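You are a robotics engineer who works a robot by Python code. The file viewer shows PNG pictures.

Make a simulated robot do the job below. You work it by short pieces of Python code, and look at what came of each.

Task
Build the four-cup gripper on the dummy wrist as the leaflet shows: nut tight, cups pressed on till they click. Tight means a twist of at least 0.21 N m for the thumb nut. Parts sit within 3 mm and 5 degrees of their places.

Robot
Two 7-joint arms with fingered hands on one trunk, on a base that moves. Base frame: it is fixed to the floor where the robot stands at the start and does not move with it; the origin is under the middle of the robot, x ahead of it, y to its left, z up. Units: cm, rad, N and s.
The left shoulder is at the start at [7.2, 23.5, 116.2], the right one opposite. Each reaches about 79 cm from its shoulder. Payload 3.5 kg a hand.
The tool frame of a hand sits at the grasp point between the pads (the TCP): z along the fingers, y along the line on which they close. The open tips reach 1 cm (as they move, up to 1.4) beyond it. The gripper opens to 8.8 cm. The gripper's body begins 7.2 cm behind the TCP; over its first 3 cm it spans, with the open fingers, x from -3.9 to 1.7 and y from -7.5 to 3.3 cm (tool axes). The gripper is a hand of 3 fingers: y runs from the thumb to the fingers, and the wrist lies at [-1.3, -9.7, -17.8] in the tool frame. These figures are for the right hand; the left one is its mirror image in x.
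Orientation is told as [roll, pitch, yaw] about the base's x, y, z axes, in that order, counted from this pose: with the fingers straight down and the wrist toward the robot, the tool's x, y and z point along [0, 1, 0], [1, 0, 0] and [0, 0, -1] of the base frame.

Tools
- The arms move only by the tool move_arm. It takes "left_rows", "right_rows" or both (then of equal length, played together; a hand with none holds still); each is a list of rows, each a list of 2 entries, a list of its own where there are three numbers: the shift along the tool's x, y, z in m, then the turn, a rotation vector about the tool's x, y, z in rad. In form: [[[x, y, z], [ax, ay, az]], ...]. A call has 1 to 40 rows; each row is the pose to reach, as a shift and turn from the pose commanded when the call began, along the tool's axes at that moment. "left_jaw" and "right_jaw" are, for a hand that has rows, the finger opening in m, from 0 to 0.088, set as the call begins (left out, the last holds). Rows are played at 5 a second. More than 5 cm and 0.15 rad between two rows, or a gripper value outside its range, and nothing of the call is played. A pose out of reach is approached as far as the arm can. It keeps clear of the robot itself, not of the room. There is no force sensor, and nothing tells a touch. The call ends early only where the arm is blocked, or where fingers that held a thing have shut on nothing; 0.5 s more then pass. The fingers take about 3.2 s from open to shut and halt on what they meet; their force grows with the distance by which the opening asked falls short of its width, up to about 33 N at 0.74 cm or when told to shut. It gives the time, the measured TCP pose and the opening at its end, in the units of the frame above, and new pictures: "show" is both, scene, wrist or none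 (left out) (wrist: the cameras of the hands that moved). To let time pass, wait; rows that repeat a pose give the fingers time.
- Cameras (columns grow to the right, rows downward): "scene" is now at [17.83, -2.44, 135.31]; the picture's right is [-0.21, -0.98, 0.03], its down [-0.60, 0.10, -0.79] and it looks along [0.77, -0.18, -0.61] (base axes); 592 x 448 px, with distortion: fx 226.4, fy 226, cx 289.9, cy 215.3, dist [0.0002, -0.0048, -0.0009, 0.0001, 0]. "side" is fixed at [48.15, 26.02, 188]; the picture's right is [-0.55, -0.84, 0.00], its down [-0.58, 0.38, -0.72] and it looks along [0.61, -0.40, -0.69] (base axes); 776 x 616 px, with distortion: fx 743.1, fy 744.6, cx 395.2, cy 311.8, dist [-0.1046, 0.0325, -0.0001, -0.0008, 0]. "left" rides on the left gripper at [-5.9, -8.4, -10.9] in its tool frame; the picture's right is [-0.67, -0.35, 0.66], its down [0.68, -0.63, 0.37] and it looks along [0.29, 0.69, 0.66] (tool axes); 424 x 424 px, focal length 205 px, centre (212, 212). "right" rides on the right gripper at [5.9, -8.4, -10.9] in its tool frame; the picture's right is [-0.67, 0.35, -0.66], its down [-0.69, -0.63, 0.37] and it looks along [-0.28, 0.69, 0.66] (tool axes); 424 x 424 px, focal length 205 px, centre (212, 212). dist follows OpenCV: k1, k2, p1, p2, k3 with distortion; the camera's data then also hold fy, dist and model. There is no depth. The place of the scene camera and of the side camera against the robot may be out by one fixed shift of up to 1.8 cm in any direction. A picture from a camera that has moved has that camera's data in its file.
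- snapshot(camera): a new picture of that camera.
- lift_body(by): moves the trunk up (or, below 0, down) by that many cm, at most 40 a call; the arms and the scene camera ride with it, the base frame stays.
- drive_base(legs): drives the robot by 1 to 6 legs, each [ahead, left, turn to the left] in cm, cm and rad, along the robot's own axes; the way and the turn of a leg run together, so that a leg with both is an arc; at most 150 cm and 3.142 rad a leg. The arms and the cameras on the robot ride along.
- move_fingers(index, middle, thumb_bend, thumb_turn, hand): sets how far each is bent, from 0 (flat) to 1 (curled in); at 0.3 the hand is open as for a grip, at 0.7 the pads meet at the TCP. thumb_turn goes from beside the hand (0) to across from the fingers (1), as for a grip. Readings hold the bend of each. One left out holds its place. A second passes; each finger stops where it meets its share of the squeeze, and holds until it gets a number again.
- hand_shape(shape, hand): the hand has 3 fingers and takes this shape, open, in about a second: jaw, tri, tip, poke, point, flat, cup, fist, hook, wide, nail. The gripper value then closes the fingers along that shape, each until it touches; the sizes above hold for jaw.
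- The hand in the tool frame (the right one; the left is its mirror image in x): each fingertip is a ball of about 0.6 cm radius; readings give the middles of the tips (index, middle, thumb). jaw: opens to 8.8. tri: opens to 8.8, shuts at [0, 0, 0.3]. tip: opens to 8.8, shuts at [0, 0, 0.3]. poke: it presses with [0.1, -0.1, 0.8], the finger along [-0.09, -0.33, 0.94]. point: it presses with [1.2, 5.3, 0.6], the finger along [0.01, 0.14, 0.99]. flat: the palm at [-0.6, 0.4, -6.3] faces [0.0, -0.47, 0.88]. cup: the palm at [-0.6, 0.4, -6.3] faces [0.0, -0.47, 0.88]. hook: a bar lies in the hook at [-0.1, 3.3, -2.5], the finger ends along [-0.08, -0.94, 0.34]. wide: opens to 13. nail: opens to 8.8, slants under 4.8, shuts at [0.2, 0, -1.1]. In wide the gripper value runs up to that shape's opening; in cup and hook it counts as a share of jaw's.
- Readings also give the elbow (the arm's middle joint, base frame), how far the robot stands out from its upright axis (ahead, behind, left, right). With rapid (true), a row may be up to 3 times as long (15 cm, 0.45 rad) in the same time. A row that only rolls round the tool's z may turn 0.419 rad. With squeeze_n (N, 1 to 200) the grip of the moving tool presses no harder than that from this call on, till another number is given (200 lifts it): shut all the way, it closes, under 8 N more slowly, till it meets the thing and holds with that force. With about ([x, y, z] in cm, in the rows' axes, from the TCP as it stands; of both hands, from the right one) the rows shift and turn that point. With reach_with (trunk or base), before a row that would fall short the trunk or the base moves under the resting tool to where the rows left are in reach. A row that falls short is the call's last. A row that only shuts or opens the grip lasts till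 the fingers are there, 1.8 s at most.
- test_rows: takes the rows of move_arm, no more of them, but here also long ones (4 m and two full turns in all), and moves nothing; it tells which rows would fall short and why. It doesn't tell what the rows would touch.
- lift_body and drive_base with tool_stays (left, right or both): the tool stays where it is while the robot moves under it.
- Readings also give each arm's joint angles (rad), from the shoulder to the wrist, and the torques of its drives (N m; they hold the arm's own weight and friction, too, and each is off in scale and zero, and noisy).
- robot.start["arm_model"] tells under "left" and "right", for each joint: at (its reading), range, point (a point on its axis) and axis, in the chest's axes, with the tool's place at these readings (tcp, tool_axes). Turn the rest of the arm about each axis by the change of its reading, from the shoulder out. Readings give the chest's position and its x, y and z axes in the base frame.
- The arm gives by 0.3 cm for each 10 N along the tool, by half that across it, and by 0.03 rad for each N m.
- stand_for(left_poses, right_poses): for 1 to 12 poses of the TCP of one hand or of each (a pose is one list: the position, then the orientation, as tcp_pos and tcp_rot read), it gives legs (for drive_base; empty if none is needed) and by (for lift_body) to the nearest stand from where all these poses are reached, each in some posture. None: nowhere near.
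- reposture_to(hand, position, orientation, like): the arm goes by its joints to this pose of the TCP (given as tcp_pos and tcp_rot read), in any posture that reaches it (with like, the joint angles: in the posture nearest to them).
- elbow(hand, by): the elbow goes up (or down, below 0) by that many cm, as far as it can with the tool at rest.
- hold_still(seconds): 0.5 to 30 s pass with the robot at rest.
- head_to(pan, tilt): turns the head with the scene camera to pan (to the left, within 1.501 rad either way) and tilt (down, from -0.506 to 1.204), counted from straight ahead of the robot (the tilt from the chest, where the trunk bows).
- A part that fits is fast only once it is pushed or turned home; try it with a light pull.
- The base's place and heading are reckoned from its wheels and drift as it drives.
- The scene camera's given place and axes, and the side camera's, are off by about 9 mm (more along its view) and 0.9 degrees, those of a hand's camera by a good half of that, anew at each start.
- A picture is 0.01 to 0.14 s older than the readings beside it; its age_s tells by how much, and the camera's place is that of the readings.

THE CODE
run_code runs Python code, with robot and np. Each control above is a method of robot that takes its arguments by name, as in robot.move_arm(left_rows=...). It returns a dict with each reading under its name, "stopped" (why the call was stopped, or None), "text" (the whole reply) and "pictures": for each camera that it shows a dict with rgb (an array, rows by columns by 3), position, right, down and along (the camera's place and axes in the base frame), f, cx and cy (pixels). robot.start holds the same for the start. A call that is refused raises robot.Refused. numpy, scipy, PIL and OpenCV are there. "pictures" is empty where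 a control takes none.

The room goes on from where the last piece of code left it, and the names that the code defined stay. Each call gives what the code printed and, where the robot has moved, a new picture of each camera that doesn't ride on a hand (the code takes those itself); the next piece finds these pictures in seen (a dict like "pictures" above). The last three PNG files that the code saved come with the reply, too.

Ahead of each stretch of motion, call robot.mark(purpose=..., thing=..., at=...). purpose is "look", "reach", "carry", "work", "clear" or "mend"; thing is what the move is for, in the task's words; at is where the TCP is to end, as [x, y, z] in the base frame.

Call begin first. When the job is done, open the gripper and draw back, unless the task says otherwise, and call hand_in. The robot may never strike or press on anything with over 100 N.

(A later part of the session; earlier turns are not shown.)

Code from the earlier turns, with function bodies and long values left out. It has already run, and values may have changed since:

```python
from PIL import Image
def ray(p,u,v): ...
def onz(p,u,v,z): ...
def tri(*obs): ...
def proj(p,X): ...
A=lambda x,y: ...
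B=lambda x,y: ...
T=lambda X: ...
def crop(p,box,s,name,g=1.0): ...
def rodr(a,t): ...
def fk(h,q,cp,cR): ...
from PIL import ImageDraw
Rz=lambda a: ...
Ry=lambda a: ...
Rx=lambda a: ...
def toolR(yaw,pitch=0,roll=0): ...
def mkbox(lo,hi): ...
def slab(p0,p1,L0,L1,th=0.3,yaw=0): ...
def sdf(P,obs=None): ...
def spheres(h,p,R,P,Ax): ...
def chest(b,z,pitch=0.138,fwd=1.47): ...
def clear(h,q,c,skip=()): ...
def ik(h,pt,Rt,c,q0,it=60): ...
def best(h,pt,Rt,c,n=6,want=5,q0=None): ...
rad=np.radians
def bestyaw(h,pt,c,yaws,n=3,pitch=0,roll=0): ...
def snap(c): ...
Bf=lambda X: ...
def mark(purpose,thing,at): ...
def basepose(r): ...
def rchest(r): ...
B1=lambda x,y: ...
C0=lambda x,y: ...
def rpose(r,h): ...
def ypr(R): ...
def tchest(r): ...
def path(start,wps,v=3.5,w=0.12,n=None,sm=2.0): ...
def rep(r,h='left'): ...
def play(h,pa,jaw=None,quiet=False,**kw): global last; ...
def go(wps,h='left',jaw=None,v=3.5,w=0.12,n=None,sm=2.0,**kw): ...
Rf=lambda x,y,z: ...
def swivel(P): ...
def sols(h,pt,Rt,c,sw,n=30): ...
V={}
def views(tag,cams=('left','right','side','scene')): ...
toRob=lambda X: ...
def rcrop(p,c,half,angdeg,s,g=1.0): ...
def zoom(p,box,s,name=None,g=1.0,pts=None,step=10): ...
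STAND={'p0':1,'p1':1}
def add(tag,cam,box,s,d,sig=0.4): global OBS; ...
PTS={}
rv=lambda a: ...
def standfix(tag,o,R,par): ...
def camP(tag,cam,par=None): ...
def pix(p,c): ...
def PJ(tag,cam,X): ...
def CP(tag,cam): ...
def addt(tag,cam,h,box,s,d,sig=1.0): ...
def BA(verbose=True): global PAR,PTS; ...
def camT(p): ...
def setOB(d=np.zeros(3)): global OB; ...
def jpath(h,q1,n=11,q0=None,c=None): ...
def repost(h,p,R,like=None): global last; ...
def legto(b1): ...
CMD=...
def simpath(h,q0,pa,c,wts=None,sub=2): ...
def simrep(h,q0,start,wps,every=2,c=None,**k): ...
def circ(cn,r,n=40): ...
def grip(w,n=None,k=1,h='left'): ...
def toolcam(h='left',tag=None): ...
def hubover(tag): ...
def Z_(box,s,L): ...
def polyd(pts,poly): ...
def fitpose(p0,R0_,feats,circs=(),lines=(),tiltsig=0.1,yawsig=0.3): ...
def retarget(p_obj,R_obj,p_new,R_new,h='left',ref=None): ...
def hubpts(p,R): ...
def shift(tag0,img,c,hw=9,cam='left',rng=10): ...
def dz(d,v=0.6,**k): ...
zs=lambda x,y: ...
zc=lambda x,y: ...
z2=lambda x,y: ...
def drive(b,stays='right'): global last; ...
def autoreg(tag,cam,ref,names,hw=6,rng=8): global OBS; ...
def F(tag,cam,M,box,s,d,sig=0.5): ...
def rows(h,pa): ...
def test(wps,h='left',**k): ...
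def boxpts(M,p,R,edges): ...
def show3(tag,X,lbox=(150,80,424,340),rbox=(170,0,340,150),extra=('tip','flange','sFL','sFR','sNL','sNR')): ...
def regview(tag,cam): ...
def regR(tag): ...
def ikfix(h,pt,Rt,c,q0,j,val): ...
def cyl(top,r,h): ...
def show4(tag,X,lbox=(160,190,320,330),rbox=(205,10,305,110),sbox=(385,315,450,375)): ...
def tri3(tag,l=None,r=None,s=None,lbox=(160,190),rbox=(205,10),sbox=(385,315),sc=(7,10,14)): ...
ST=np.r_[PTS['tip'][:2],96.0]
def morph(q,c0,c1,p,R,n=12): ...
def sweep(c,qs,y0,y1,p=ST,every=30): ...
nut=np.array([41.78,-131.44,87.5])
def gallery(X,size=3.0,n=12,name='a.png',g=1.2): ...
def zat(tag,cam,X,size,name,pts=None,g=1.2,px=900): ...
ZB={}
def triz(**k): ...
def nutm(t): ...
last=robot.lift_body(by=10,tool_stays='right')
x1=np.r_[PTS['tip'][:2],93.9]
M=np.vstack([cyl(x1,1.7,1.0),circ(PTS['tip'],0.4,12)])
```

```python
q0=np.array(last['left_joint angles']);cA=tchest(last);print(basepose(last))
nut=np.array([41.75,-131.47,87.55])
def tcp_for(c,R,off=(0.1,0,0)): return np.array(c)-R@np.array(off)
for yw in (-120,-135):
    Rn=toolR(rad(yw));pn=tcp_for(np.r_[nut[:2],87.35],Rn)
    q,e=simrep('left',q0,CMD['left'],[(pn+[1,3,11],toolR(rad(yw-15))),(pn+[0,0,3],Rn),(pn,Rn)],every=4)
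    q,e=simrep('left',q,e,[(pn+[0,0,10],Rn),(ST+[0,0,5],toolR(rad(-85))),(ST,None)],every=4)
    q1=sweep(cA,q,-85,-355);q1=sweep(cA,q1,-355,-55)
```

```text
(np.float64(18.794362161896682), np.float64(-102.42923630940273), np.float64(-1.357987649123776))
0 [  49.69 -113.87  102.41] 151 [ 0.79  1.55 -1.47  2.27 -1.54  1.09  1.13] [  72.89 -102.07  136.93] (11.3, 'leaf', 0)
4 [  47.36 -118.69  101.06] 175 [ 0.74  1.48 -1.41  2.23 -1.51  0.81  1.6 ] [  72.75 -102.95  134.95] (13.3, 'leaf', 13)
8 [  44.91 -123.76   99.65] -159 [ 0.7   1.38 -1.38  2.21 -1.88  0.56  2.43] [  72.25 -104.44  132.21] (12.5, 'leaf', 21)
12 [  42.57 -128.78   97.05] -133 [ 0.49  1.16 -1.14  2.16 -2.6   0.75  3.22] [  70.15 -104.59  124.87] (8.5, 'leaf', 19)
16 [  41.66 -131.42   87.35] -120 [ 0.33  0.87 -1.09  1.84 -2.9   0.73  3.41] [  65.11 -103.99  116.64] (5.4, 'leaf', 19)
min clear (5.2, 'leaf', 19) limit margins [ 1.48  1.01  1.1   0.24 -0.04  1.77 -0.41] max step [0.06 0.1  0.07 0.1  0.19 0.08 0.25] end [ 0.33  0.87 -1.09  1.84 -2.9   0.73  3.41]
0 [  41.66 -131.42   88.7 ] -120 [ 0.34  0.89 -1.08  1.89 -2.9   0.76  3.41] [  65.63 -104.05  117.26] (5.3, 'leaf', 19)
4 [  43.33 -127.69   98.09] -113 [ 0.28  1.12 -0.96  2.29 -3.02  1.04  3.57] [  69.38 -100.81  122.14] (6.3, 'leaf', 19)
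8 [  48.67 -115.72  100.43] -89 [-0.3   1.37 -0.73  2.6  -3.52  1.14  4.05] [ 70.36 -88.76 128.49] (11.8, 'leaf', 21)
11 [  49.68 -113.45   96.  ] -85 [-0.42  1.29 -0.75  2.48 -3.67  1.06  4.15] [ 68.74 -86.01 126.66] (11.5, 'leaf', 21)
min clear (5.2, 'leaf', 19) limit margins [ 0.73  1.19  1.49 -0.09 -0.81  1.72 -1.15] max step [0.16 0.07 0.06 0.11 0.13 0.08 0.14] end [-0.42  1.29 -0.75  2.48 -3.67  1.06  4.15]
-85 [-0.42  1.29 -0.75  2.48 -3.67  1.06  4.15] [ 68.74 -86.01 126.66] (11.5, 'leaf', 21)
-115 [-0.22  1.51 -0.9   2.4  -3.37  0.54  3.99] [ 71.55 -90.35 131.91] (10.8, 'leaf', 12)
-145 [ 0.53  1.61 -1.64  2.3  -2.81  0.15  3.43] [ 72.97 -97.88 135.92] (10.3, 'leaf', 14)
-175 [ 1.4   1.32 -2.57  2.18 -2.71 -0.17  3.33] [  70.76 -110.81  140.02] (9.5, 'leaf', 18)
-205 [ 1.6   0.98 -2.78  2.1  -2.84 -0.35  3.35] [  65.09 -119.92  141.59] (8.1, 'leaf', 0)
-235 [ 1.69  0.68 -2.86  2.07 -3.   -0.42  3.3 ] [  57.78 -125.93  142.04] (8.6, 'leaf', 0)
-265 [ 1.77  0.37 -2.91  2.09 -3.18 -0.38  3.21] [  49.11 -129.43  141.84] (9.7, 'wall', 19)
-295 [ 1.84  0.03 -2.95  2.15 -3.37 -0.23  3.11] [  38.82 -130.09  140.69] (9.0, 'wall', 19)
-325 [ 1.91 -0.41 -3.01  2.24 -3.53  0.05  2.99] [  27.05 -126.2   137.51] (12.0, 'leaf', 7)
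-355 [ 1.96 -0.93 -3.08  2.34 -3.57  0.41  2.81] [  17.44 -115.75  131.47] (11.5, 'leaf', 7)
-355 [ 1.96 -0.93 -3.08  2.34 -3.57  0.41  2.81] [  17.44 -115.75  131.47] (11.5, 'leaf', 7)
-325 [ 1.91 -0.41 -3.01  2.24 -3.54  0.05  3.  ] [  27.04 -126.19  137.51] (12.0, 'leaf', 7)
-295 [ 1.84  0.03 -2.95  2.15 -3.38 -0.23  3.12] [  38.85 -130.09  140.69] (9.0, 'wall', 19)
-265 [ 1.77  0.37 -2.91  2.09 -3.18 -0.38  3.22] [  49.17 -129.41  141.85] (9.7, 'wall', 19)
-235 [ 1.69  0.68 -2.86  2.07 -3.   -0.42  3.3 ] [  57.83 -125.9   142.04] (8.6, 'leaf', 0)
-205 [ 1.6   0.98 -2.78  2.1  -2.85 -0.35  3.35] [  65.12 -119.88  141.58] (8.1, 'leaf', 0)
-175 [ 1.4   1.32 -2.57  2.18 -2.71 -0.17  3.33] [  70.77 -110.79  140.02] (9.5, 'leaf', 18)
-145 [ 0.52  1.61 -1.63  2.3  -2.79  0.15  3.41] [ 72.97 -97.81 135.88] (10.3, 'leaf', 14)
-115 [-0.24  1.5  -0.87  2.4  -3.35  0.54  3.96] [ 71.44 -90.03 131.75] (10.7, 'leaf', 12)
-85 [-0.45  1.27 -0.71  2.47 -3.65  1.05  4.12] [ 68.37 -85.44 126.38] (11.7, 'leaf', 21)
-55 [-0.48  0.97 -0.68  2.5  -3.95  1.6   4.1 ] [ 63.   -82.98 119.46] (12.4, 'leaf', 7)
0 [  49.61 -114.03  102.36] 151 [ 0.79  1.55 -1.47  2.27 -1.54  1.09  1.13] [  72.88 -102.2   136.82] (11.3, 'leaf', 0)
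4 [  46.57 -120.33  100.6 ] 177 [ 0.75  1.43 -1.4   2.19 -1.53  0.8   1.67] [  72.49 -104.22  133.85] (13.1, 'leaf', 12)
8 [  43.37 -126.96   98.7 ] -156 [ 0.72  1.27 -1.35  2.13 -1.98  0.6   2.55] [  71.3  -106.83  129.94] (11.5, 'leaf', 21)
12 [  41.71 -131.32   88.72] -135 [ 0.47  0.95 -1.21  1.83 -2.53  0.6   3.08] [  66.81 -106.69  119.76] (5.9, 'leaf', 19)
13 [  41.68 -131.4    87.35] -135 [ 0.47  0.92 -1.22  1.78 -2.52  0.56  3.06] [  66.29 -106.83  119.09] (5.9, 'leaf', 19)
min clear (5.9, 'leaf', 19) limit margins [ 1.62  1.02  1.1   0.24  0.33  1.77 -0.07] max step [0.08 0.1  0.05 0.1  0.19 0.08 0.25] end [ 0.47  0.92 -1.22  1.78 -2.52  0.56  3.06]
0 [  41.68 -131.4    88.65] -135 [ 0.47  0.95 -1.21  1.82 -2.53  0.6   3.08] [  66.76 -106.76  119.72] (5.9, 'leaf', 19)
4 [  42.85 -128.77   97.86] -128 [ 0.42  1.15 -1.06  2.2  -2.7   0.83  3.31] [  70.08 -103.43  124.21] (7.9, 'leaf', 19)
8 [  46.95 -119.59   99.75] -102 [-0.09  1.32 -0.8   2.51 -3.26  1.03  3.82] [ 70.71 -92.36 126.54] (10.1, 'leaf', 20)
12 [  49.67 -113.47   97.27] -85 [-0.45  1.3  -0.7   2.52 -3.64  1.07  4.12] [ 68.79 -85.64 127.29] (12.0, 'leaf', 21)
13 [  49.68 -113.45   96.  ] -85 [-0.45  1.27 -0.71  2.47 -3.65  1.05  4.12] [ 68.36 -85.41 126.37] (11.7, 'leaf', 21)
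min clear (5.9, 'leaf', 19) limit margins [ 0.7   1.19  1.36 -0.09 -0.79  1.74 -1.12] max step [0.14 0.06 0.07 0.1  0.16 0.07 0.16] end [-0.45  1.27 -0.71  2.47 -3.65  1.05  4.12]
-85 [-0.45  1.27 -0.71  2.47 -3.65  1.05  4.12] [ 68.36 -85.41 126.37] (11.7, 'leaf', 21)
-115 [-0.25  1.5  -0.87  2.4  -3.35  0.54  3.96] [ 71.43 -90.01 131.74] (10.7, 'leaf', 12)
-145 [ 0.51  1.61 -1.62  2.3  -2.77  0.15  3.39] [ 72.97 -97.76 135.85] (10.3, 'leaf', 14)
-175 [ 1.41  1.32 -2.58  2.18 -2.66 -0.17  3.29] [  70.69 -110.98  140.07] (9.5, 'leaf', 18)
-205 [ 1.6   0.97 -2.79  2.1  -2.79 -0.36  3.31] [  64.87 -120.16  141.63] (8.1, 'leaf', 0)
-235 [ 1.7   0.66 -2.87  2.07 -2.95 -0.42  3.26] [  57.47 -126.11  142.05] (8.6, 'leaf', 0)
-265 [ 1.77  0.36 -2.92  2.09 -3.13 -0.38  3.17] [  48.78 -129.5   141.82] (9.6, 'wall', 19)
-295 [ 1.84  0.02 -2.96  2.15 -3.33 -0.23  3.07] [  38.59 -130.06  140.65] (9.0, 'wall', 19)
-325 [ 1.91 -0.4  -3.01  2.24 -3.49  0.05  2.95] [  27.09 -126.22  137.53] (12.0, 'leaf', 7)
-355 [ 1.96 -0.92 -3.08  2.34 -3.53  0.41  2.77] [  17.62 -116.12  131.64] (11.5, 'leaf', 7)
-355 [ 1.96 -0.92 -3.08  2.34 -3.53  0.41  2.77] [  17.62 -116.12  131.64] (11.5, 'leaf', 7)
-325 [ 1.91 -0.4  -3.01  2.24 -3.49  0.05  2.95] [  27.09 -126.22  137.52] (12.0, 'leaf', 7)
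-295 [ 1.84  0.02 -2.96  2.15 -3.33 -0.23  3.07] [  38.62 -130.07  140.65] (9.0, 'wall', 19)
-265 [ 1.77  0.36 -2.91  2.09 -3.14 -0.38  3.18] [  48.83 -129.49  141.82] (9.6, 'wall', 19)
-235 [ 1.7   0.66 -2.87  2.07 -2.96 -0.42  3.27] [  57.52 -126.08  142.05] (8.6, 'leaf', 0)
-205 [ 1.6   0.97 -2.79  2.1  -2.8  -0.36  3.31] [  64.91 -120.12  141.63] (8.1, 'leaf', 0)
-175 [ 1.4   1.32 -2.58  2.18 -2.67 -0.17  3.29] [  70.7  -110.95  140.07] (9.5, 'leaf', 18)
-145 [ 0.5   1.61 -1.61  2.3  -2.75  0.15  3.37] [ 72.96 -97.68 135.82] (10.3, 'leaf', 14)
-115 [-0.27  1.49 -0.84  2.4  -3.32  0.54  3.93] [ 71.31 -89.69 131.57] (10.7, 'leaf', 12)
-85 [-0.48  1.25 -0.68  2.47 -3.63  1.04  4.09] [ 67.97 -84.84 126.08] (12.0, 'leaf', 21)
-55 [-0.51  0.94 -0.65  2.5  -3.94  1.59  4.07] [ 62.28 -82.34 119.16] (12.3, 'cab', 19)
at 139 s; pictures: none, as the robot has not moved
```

```python
yw=-155
Rn=toolR(rad(yw));pn=tcp_for(np.r_[nut[:2],87.35],Rn)
W1=[(pn+[1,3,11],toolR(rad(yw-12))),(pn+[0,0,3],Rn)]
q,e=simrep('left',q0,CMD['left'],W1+[(pn,Rn)],every=4)
for y0 in (-155,-140):
    q2,e2=simrep('left',q,e,[(pn+[0,0,10],Rn),(ST+[0,0,5],toolR(rad(y0))),(ST,None)],every=4)
    q1=sweep(cA,q2,y0,-350,every=15);q1=sweep(cA,q1,-350,-80)
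test(W1+[(pn,Rn)])
```

```text
0 [  49.52 -114.23  102.31] 151 [ 0.79  1.54 -1.47  2.27 -1.54  1.1   1.14] [  72.86 -102.41  136.67] (11.4, 'leaf', 0)
4 [  45.53 -122.51   99.99] 175 [ 0.78  1.34 -1.4   2.12 -1.55  0.85  1.67] [  71.89 -106.33  132.35] (12.8, 'leaf', 11)
8 [  42.21 -129.88   94.32] -161 [ 0.74  1.1  -1.39  1.91 -1.83  0.61  2.3 ] [  69.15 -110.06  126.43] (9.7, 'leaf', 21)
11 [  41.71 -131.38   87.35] -155 [ 0.65  0.93 -1.4   1.67 -1.86  0.5   2.33] [  66.47 -110.71  121.66] (7.6, 'leaf', 19)
min clear (7.6, 'leaf', 19) limit margins [1.8  1.03 1.1  0.25 0.96 1.77 0.61] max step [0.05 0.08 0.02 0.1  0.09 0.07 0.19] end [ 0.65  0.93 -1.4   1.67 -1.86  0.5   2.33]
0 [  41.71 -131.38   88.69] -155 [ 0.66  0.96 -1.39  1.72 -1.89  0.52  2.37] [  66.98 -110.65  122.45] (7.9, 'leaf', 19)
4 [  43.36 -127.67   98.09] -155 [ 0.7   1.24 -1.33  2.1  -1.99  0.61  2.56] [  71.04 -107.06  129.17] (11.0, 'leaf', 21)
8 [  48.68 -115.71  100.43] -155 [ 0.51  1.66 -1.4   2.37 -1.81  0.35  2.35] [ 72.95 -97.61 137.52] (13.0, 'leaf', 15)
11 [  49.68 -113.45   96.  ] -155 [ 0.43  1.59 -1.47  2.27 -1.78  0.24  2.25] [ 72.93 -97.39 135.22] (9.8, 'leaf', 14)
min clear (7.9, 'leaf', 19) limit margins [1.58 0.88 1.1  0.14 0.88 2.23 0.45] max step [0.05 0.11 0.04 0.1  0.1  0.08 0.11] end [ 0.43  1.59 -1.47  2.27 -1.78  0.24  2.25]
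-155 [ 0.43  1.59 -1.47  2.27 -1.78  0.24  2.25] [ 72.93 -97.39 135.22] (9.8, 'leaf', 14)
-170 [ 0.51  1.56 -1.48  2.22 -1.48  0.45  1.7 ] [ 72.95 -98.75 134.75] (9.5, 'leaf', 18)
-185 [ 0.58  1.51 -1.48  2.17 -1.48  0.67  1.42] [  72.88 -100.34  133.98] (9.2, 'leaf', 0)
-200 [ 0.66  1.45 -1.52  2.14 -1.54  0.87  1.22] [  72.66 -102.35  133.21] (8.3, 'leaf', 0)
-215 [ 0.75  1.39 -1.57  2.11 -1.62  1.05  1.04] [  72.26 -104.65  132.56] (8.0, 'leaf', 0)
-230 [ 0.84  1.32 -1.63  2.1  -1.72  1.21  0.88] [  71.65 -107.12  132.07] (8.4, 'leaf', 0)
-245 [ 0.92  1.24 -1.7   2.1  -1.82  1.33  0.73] [  70.81 -109.69  131.79] (9.3, 'leaf', 0)
-260 [ 1.    1.17 -1.79  2.12 -1.93  1.44  0.6 ] [  69.74 -112.27  131.7 ] (10.9, 'leaf', 0)
-275 [ 1.08  1.09 -1.88  2.14 -2.04  1.52  0.48] [  68.43 -114.81  131.79] (12.8, 'leaf', 0)
-290 [ 1.15  1.01 -1.97  2.17 -2.16  1.58  0.38] [  66.88 -117.27  131.99] (13.3, 'leaf', 7)
-305 [ 1.22  0.92 -2.07  2.22 -2.28  1.62  0.29] [  65.07 -119.61  132.26] (12.7, 'leaf', 7)
-320 [ 1.28  0.83 -2.18  2.26 -2.41  1.66  0.22] [  63.   -121.82  132.54] (12.2, 'leaf', 7)
-335 [ 1.34  0.73 -2.28  2.31 -2.55  1.68  0.16] [  60.62 -123.86  132.76] (11.8, 'leaf', 7)
-350 [ 1.38  0.62 -2.4   2.36 -2.7   1.71  0.11] [  57.91 -125.7   132.83] (11.5, 'leaf', 7)
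-350 [ 1.38  0.62 -2.4   2.36 -2.7   1.71  0.11] [  57.91 -125.7   132.83] (11.5, 'leaf', 7)
-320 [ 1.28  0.83 -2.18  2.26 -2.41  1.66  0.21] [  63.   -121.82  132.54] (12.2, 'leaf', 7)
-290 [ 1.15  1.01 -1.97  2.17 -2.16  1.58  0.38] [  66.89 -117.25  131.97] (13.3, 'leaf', 7)
-260 [ 1.    1.17 -1.78  2.12 -1.93  1.44  0.6 ] [  69.74 -112.24  131.68] (10.9, 'leaf', 0)
-230 [ 0.83  1.32 -1.63  2.1  -1.72  1.21  0.88] [  71.65 -107.08  132.03] (8.4, 'leaf', 0)
-200 [ 0.66  1.45 -1.51  2.14 -1.54  0.88  1.22] [  72.66 -102.29  133.17] (8.3, 'leaf', 0)
-170 [ 0.5   1.56 -1.47  2.22 -1.49  0.45  1.7 ] [ 72.95 -98.68 134.71] (9.5, 'leaf', 18)
-140 [-0.02  1.56 -1.02  2.31 -2.44  0.28  2.99] [ 72.31 -92.98 133.46] (10.0, 'leaf', 13)
-110 [-0.59  1.24 -0.44  2.4  -3.02  0.65  3.45] [ 67.56 -83.21 127.26] (11.7, 'leaf', 12)
-80 [-0.73  0.84 -0.34  2.47 -3.46  1.06  3.6 ] [ 58.91 -77.47 120.5 ] (12.1, 'cab', 19)
0 [  41.71 -131.38   88.69] -155 [ 0.66  0.96 -1.39  1.72 -1.89  0.52  2.37] [  66.98 -110.65  122.45] (7.9, 'leaf', 19)
4 [  43.36 -127.67   98.09] -152 [ 0.68  1.24 -1.31  2.12 -2.07  0.61  2.67] [  71.09 -106.6   128.89] (10.8, 'leaf', 21)
8 [  48.68 -115.71  100.43] -142 [ 0.26  1.66 -1.18  2.42 -2.38  0.33  3.05] [ 72.8  -95.55 136.89] (13.2, 'leaf', 14)
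11 [  49.68 -113.45   96.  ] -140 [ 0.09  1.58 -1.15  2.32 -2.56  0.25  3.15] [ 72.53 -94.04 134.08] (10.1, 'leaf', 13)
min clear (7.9, 'leaf', 19) limit margins [ 1.24  0.88  1.17  0.09  0.3   2.23 -0.17] max step [0.14 0.11 0.06 0.11 0.13 0.1  0.12] end [ 0.09  1.58 -1.15  2.32 -2.56  0.25  3.15]
-140 [ 0.09  1.58 -1.15  2.32 -2.56  0.25  3.15] [ 72.53 -94.04 134.08] (10.1, 'leaf', 13)
-155 [ 0.82  1.58 -1.93  2.26 -1.95  0.09  2.53] [  72.97 -100.82  136.96] (9.8, 'leaf', 18)
-170 [ 1.46  1.26 -2.69  2.19 -1.95 -0.25  2.7 ] [  70.03 -112.46  140.5 ] (9.5, 'leaf', 18)
-185 [ 1.58  1.04 -2.84  2.14 -2.09 -0.38  2.82] [  66.38 -118.37  141.48] (9.2, 'leaf', 0)
-200 [ 1.64  0.85 -2.92  2.1  -2.19 -0.45  2.86] [  62.47 -122.51  141.86] (8.3, 'leaf', 0)
-215 [ 1.69  0.69 -2.96  2.08 -2.29 -0.49  2.86] [  58.44 -125.54  141.95] (8.0, 'leaf', 0)
-230 [ 1.72  0.54 -2.99  2.07 -2.38 -0.5   2.84] [  54.32 -127.72  141.88] (8.4, 'leaf', 0)
-245 [ 1.75  0.39 -3.01  2.07 -2.47 -0.48  2.79] [  50.13 -129.19  141.68] (9.3, 'leaf', 0)
-260 [ 1.78  0.25 -3.01  2.08 -2.56 -0.44  2.73] [  45.9  -130.03  141.38] (9.1, 'wall', 19)
-275 [ 1.81  0.11 -3.01  2.11 -2.65 -0.36  2.65] [  41.64 -130.27  140.94] (8.8, 'wall', 19)
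-290 [ 1.84 -0.03 -3.01  2.14 -2.74 -0.27  2.58] [  37.38 -129.91  140.32] (9.2, 'wall', 19)
-305 [ 1.87 -0.18 -3.01  2.18 -2.83 -0.15  2.5 ] [  33.13 -128.92  139.44] (10.2, 'wall', 19)
-320 [ 1.9  -0.33 -3.    2.23 -2.91 -0.01  2.42] [  28.94 -127.24  138.21] (11.9, 'wall', 19)
-335 [ 1.92 -0.5  -3.    2.28 -2.99  0.15  2.33] [  24.93 -124.77  136.53] (11.8, 'leaf', 7)
-350 [ 1.93 -0.68 -3.01  2.33 -3.06  0.33  2.25] [  21.31 -121.44  134.33] (11.5, 'leaf', 7)
-350 [ 1.93 -0.68 -3.01  2.33 -3.06  0.33  2.25] [  21.31 -121.44  134.33] (11.5, 'leaf', 7)
-320 [ 1.9  -0.33 -3.    2.23 -2.91 -0.01  2.42] [  28.94 -127.24  138.21] (11.9, 'wall', 19)
-290 [ 1.84 -0.03 -3.01  2.14 -2.74 -0.27  2.58] [  37.38 -129.91  140.33] (9.2, 'wall', 19)
-260 [ 1.78  0.25 -3.01  2.08 -2.56 -0.44  2.73] [  45.91 -130.03  141.38] (9.1, 'wall', 19)
-230 [ 1.72  0.54 -2.99  2.07 -2.38 -0.5   2.84] [  54.34 -127.71  141.88] (8.4, 'leaf', 0)
-200 [ 1.64  0.86 -2.92  2.1  -2.19 -0.45  2.87] [  62.49 -122.5   141.86] (8.3, 'leaf', 0)
-170 [ 1.46  1.26 -2.69  2.19 -1.96 -0.25  2.7 ] [  70.04 -112.42  140.49] (9.5, 'leaf', 18)
-140 [ 0.08  1.58 -1.13  2.32 -2.55  0.25  3.13] [ 72.51 -93.94 134.02] (10.1, 'leaf', 13)
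-110 [-0.54  1.31 -0.52  2.4  -3.12  0.63  3.6 ] [ 68.67 -84.66 128.32] (11.3, 'leaf', 12)
-80 [-0.69  0.94 -0.4   2.47 -3.51  1.07  3.73] [ 61.29 -78.81 121.62] (12.2, 'cab', 19)
every row is in reach
at 139 s; pictures: scene, side
```

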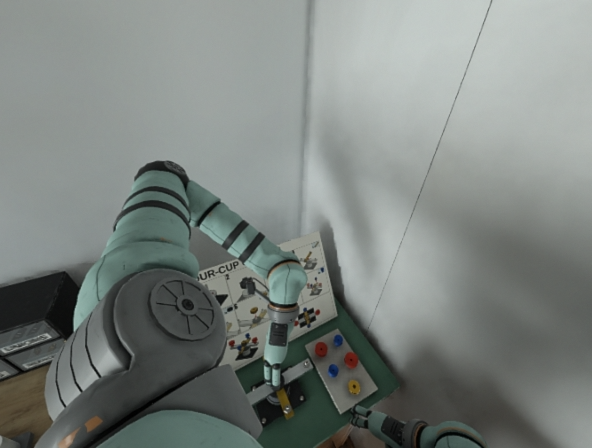

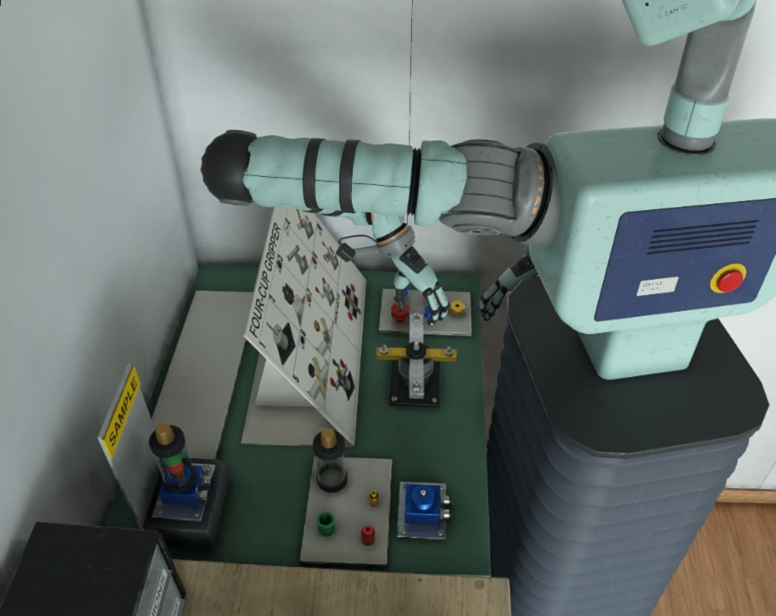

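```python
yw=-160
Rn=toolR(rad(yw));pn=tcp_for(np.r_[nut[:2],87.35],Rn)
mark('reach','thumb nut',pn)
go([(pn+[1.2,3,11],toolR(rad(yw-10))),(pn+[0,0,2.5],Rn)],jaw=4.4)
views('p43');STAND['p43']=4
def tipsW(r=None):
    r=r or last;p,R=rpose(r,'left');return p+np.array(r['left_fingertips'])@R.T
M=np.vstack([cyl(nut,1.5,1.0),tipsW()])
for c,n in zip(('left','side','scene'),'abc'): zat('p43',c,nut+[0,0,1],7,n+'.png',M)
```

```text
left t 141.2 stop None pos [  41.55 -131.26   89.77] ypr [-159.97   -0.11   -0.46] err [-0.16  0.12 -0.08] open 4.44 bend [0.5, 0.5, 0.5, 1.0]
   q [ 0.68  0.98 -1.37  1.75 -1.82  0.59  2.23] elbow [  67.37 -111.32  122.99] chestz 136.02 clear (8.2, 'leaf', 19) tq [8.65, 6.21, 4.47, 2.63, 0.23, -0.22, 0.02]
a.png p43 left (134, 170) 5
b.png p43 side (422, 266) 12
c.png p43 scene (327, 357) 16
at 141 s; pictures: scene, side, a.png, b.png, c.png
```

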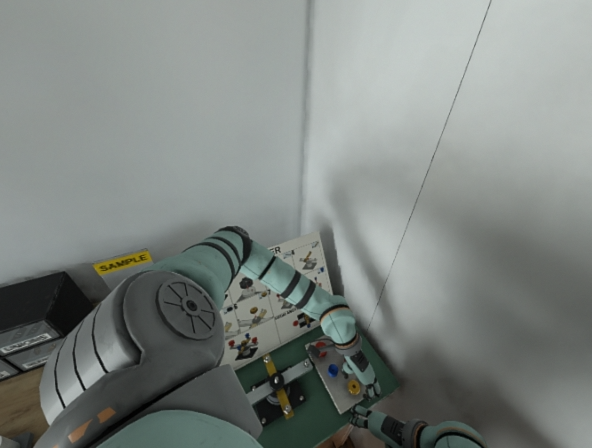

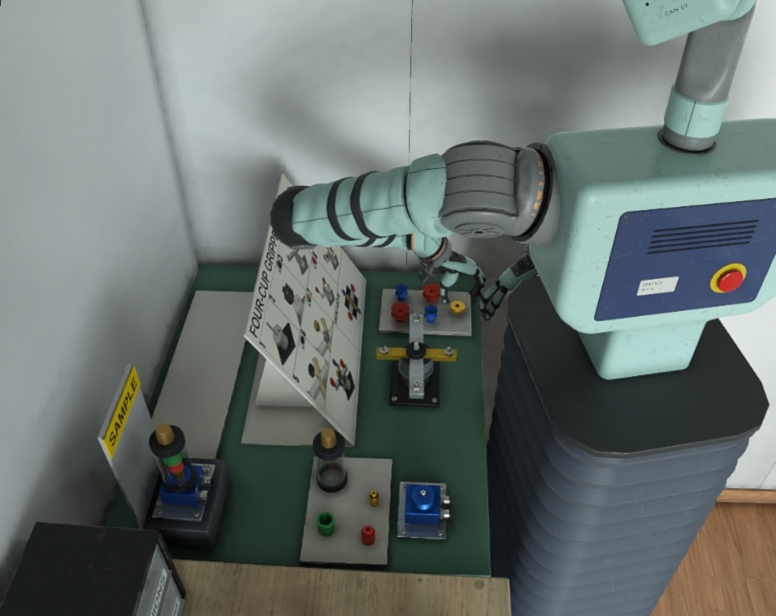

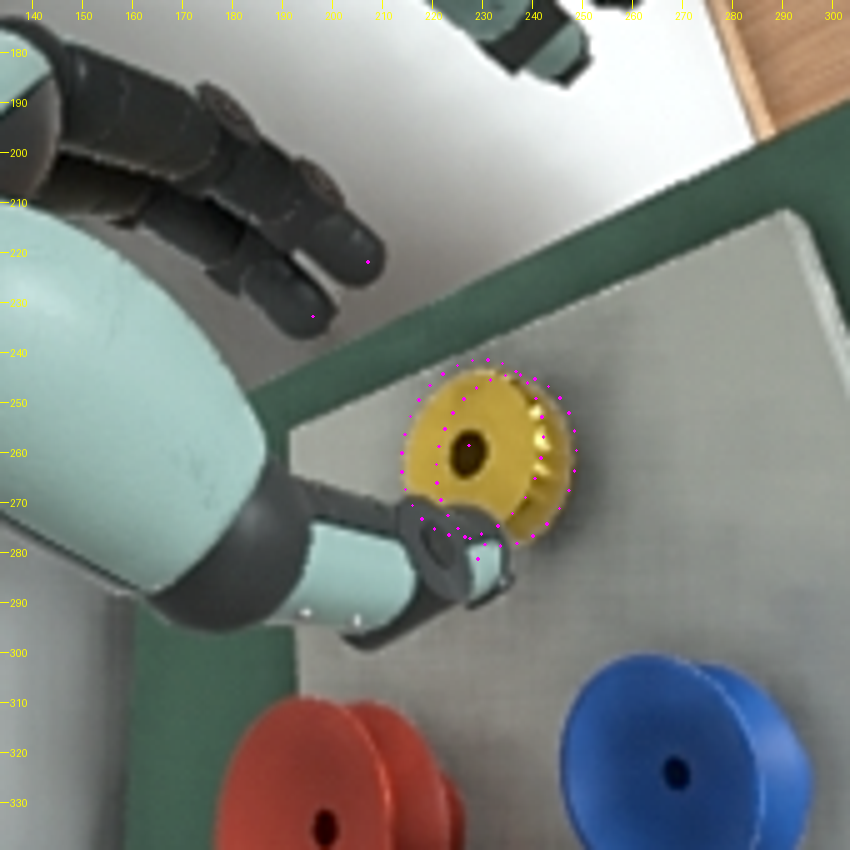

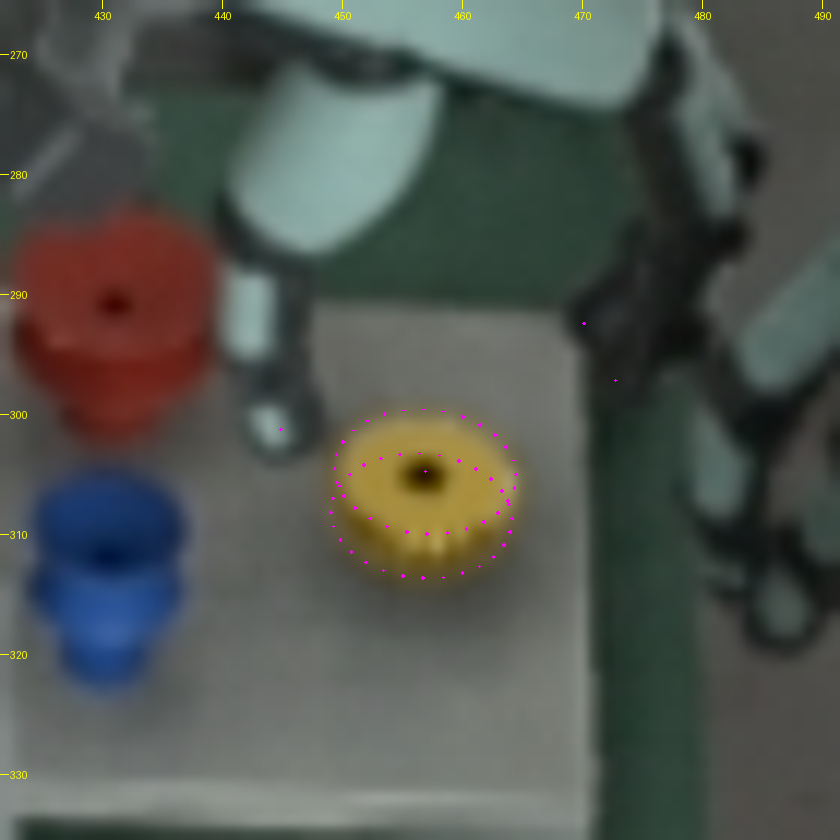

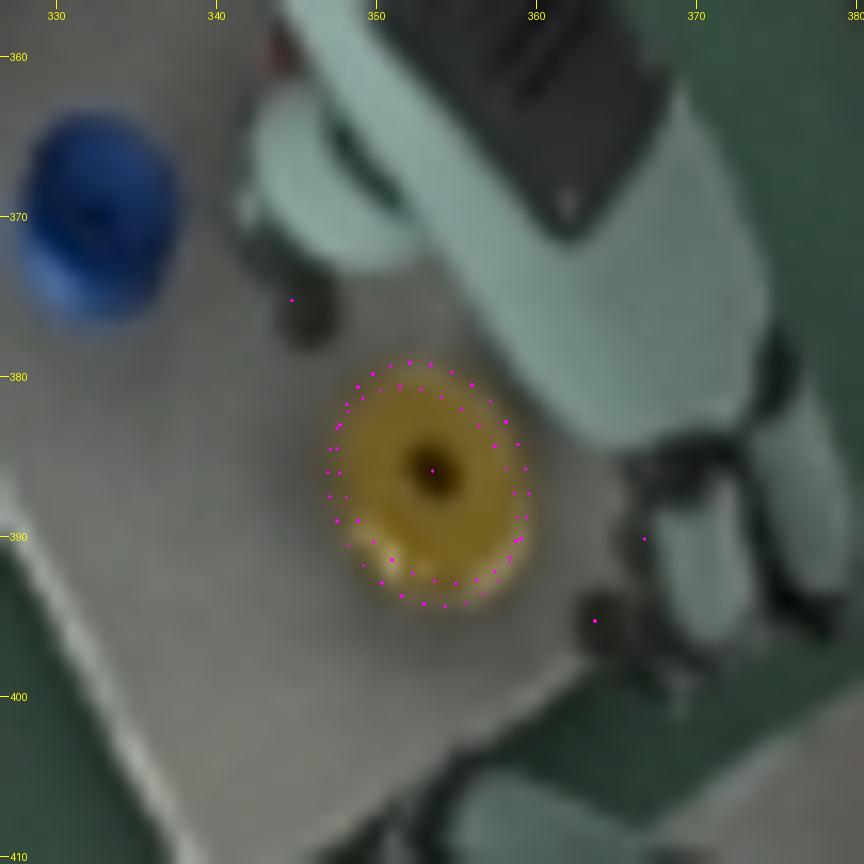

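```python
xn=triz(a=(468,454),b=(423,476),c=(435,471))
xl=onz(CP('p43','left'),*Z_(*ZB['a.png'][2:],[(468,454)])[0],87.5);print(xl)
p,R=rpose(last,'left');print('tool',R.T@(xl-p),R.T@(xn-p),'vertical',toolR(rad(yw)).T@(xl-p))
# fingertips as seen
for k in [dict(a=(359,262),c=(603,627)),dict(a=(305,313),b=(592,322)),dict(b=(283,432),c=(310,320))]:
    t_=triz(**k);print('  ',toolR(rad(yw)).T@(t_-xn))
```

```text
[  41.78 -131.62   87.32] [0.04, 0.02, 0.03]
[  41.86 -131.55   87.5 ]
tool [ 0.4  -0.2   2.27] [ 0.44 -0.09  2.45] vertical [ 0.38 -0.19  2.27]
[  38.67 -131.81   89.53] [0.06, 0.06]
   [-0.88  2.98 -2.2 ]
[  39.07 -133.28   89.41] [0.05, 0.05]
   [ 0.64  3.12 -2.09]
[  44.09 -130.52   89.13] [0.11, 0.11]
   [-0.24 -2.55 -1.81]
at 141 s; pictures: none, as the robot has not moved
```

```python
p=CMD['left'][0].copy();d=Rn@np.array([0.3,-0.08,0])
go([(p+d+[0,0,-1.0],None),(p+d+[0,0,-2.57],None)],v=0.9,sm=0.5)
grip(0,10)
views('p44');STAND['p44']=4
M=np.vstack([cyl(nut,1.5,1.0),tipsW()])
for c,n in zip(('left','side','scene'),'abc'): zat('p44',c,nut,5,n+'.png',M)
```

```text
left t 142.5 stop None pos [  41.74 -131.43   87.4 ] ypr [-159.91   -0.17   -0.29] err [-0.15  0.2   0.12] open 4.44 bend [0.5, 0.5, 0.5, 1.0]
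   q [ 0.65  0.93 -1.37  1.66 -1.76  0.57  2.14] elbow [  66.44 -111.09  121.62] chestz 136.02 clear (7.5, 'leaf', 19) tq [8.85, 5.71, 4.15, 2.7, 0.09, -0.18, 0.12]
left t 144.4 stop None pos [  41.75 -131.42   87.44] ypr [-159.8    -0.17   -0.29] err [-0.14  0.21  0.16] open 2.22 bend [0.59, 0.6, 0.59, 1.0]
   q [ 0.65  0.93 -1.37  1.66 -1.76  0.57  2.14] elbow [  66.22 -110.71  121.44] chestz 136.02 clear (7.6, 'leaf', 19) tq [8.76, 5.75, 3.99, 2.31, 0.17, -0.15, 0.05]
tips [[-0.56, 1.7, 0.39], [0.97, 1.67, 0.31], [0.11, -1.94, 0.25]]
a.png p44 left (145, 187) 7
b.png p44 side (431, 279) 18
c.png p44 scene (334, 366) 23
at 144 s; pictures: scene, side, a.png, b.png, c.png
```

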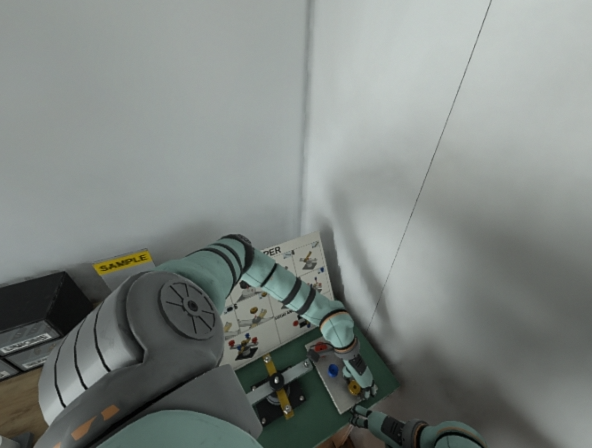

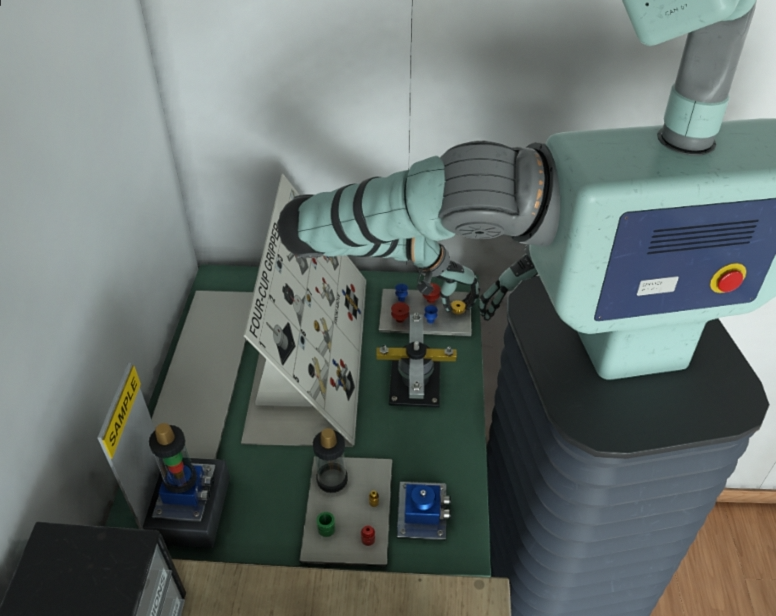

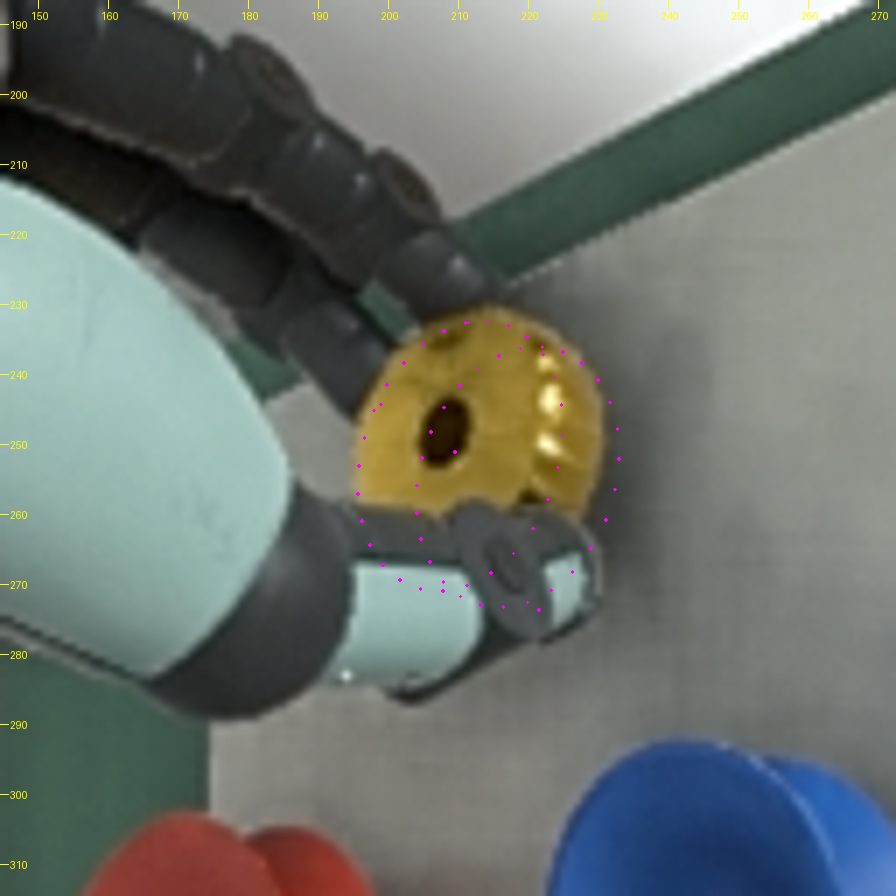

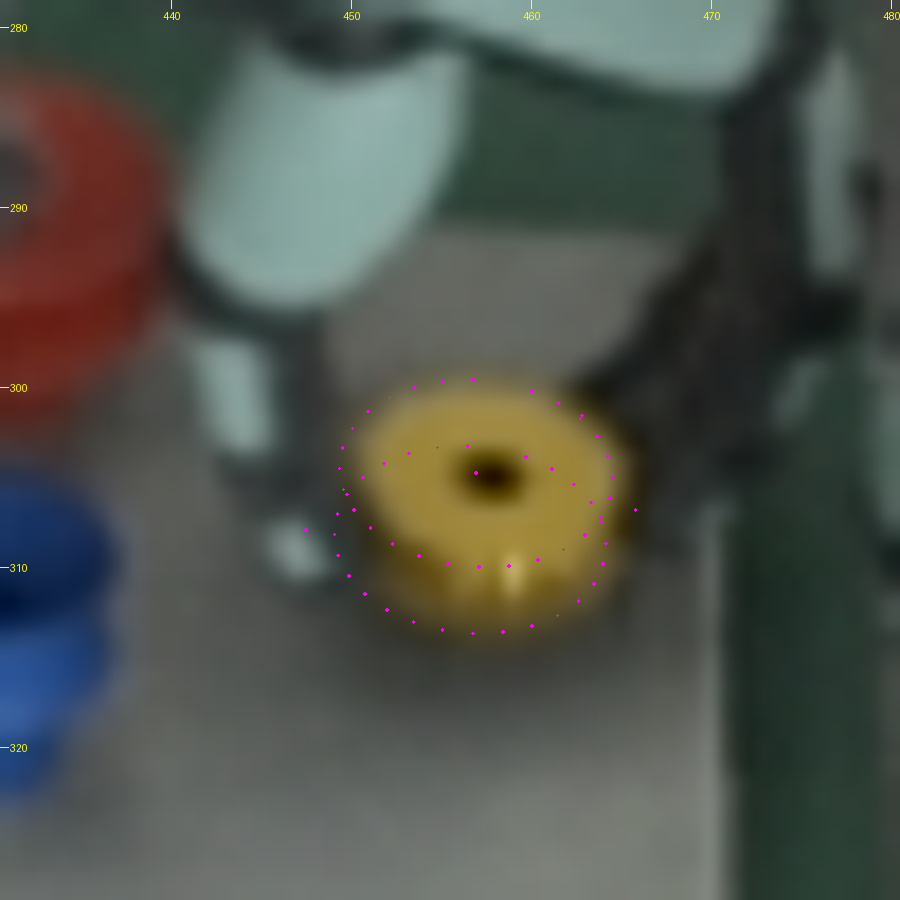

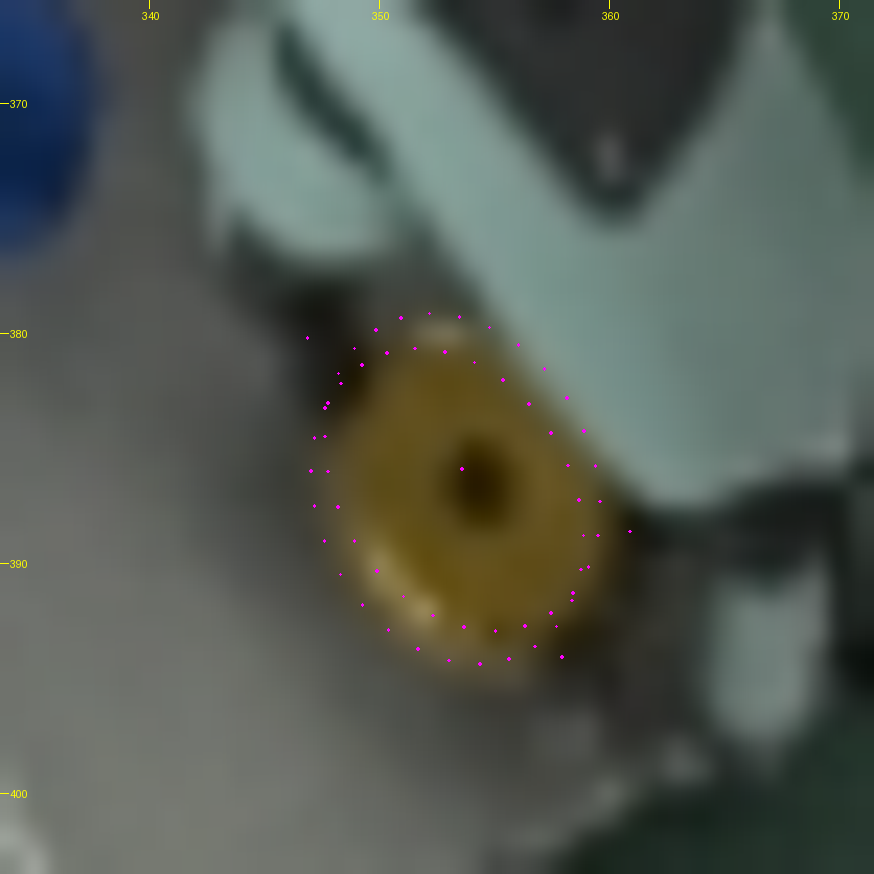

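```python
xh=triz(a=(445,432),b=(490,477),c=(479,484));p,R=rpose(last,'left');print('tool',R.T@(xh-p))
p=CMD['left'][0].copy();off=p-xh
ph=np.r_[PTS['tip'][:2],97.7]+off
mark('carry','thumb nut',ph-[0,0,1])
go([(p+[0,0,6],None),(p+[1.5,3,12],None),(ph+[-0.5,-1,2.6],None),(ph,None)],v=2.8,sm=1.5)
views('p45');STAND['p45']=4;regR('p45')
print(shift('p44',V['p45']['left'],(208,248)))
def nutm(t): return np.vstack([cyl(t,1.5,1.0),circ(np.array(t)-[0,0,1.6],0.8,20),PTS['tip']])
for c,n in zip(('left','right','side'),'abc'): zat('p45',c,ph-[0,0,1.5],4.5,n+'.png',nutm(ph-off))
```

```text
[  41.55 -131.52   87.55] [0.07, 0.09, 0.03]
tool [ 0.02  0.22 -0.11]
left t 147.4 stop None pos [  50.01 -113.44   97.5 ] ypr [-159.8    -0.17   -0.29] err [-0.02  0.12  0.07] open 2.32 bend [0.59, 0.61, 0.59, 1.0]
   q [ 0.41  1.63 -1.41  2.29 -1.58  0.33  1.97] elbow [ 72.68 -97.   136.51] chestz 136.39 clear (10.3, 'leaf', 18) tq [4.22, 8.68, 2.55, 2.8, 0.11, -0.03, 0.12]
lBL [-1.   0.5] 0.98; sNL [-1.25  0.  ] 0.97; sNR [-1.5   0.25] 0.85; sFR [-2.75 -2.75] 0.78; picL [-1.25  0.5 ] 0.99; 
reg p45 right 0.6 [-0.54  0.13 -0.48  0.23 -0.26 -0.2 ]
(array([0., 0.]), 0.98)
a.png p45 left (168, 202) 8
b.png p45 right (222, 21) 11
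c.png p45 side (388, 312) 17
at 147 s; pictures: scene, side, a.png, b.png, c.png
```

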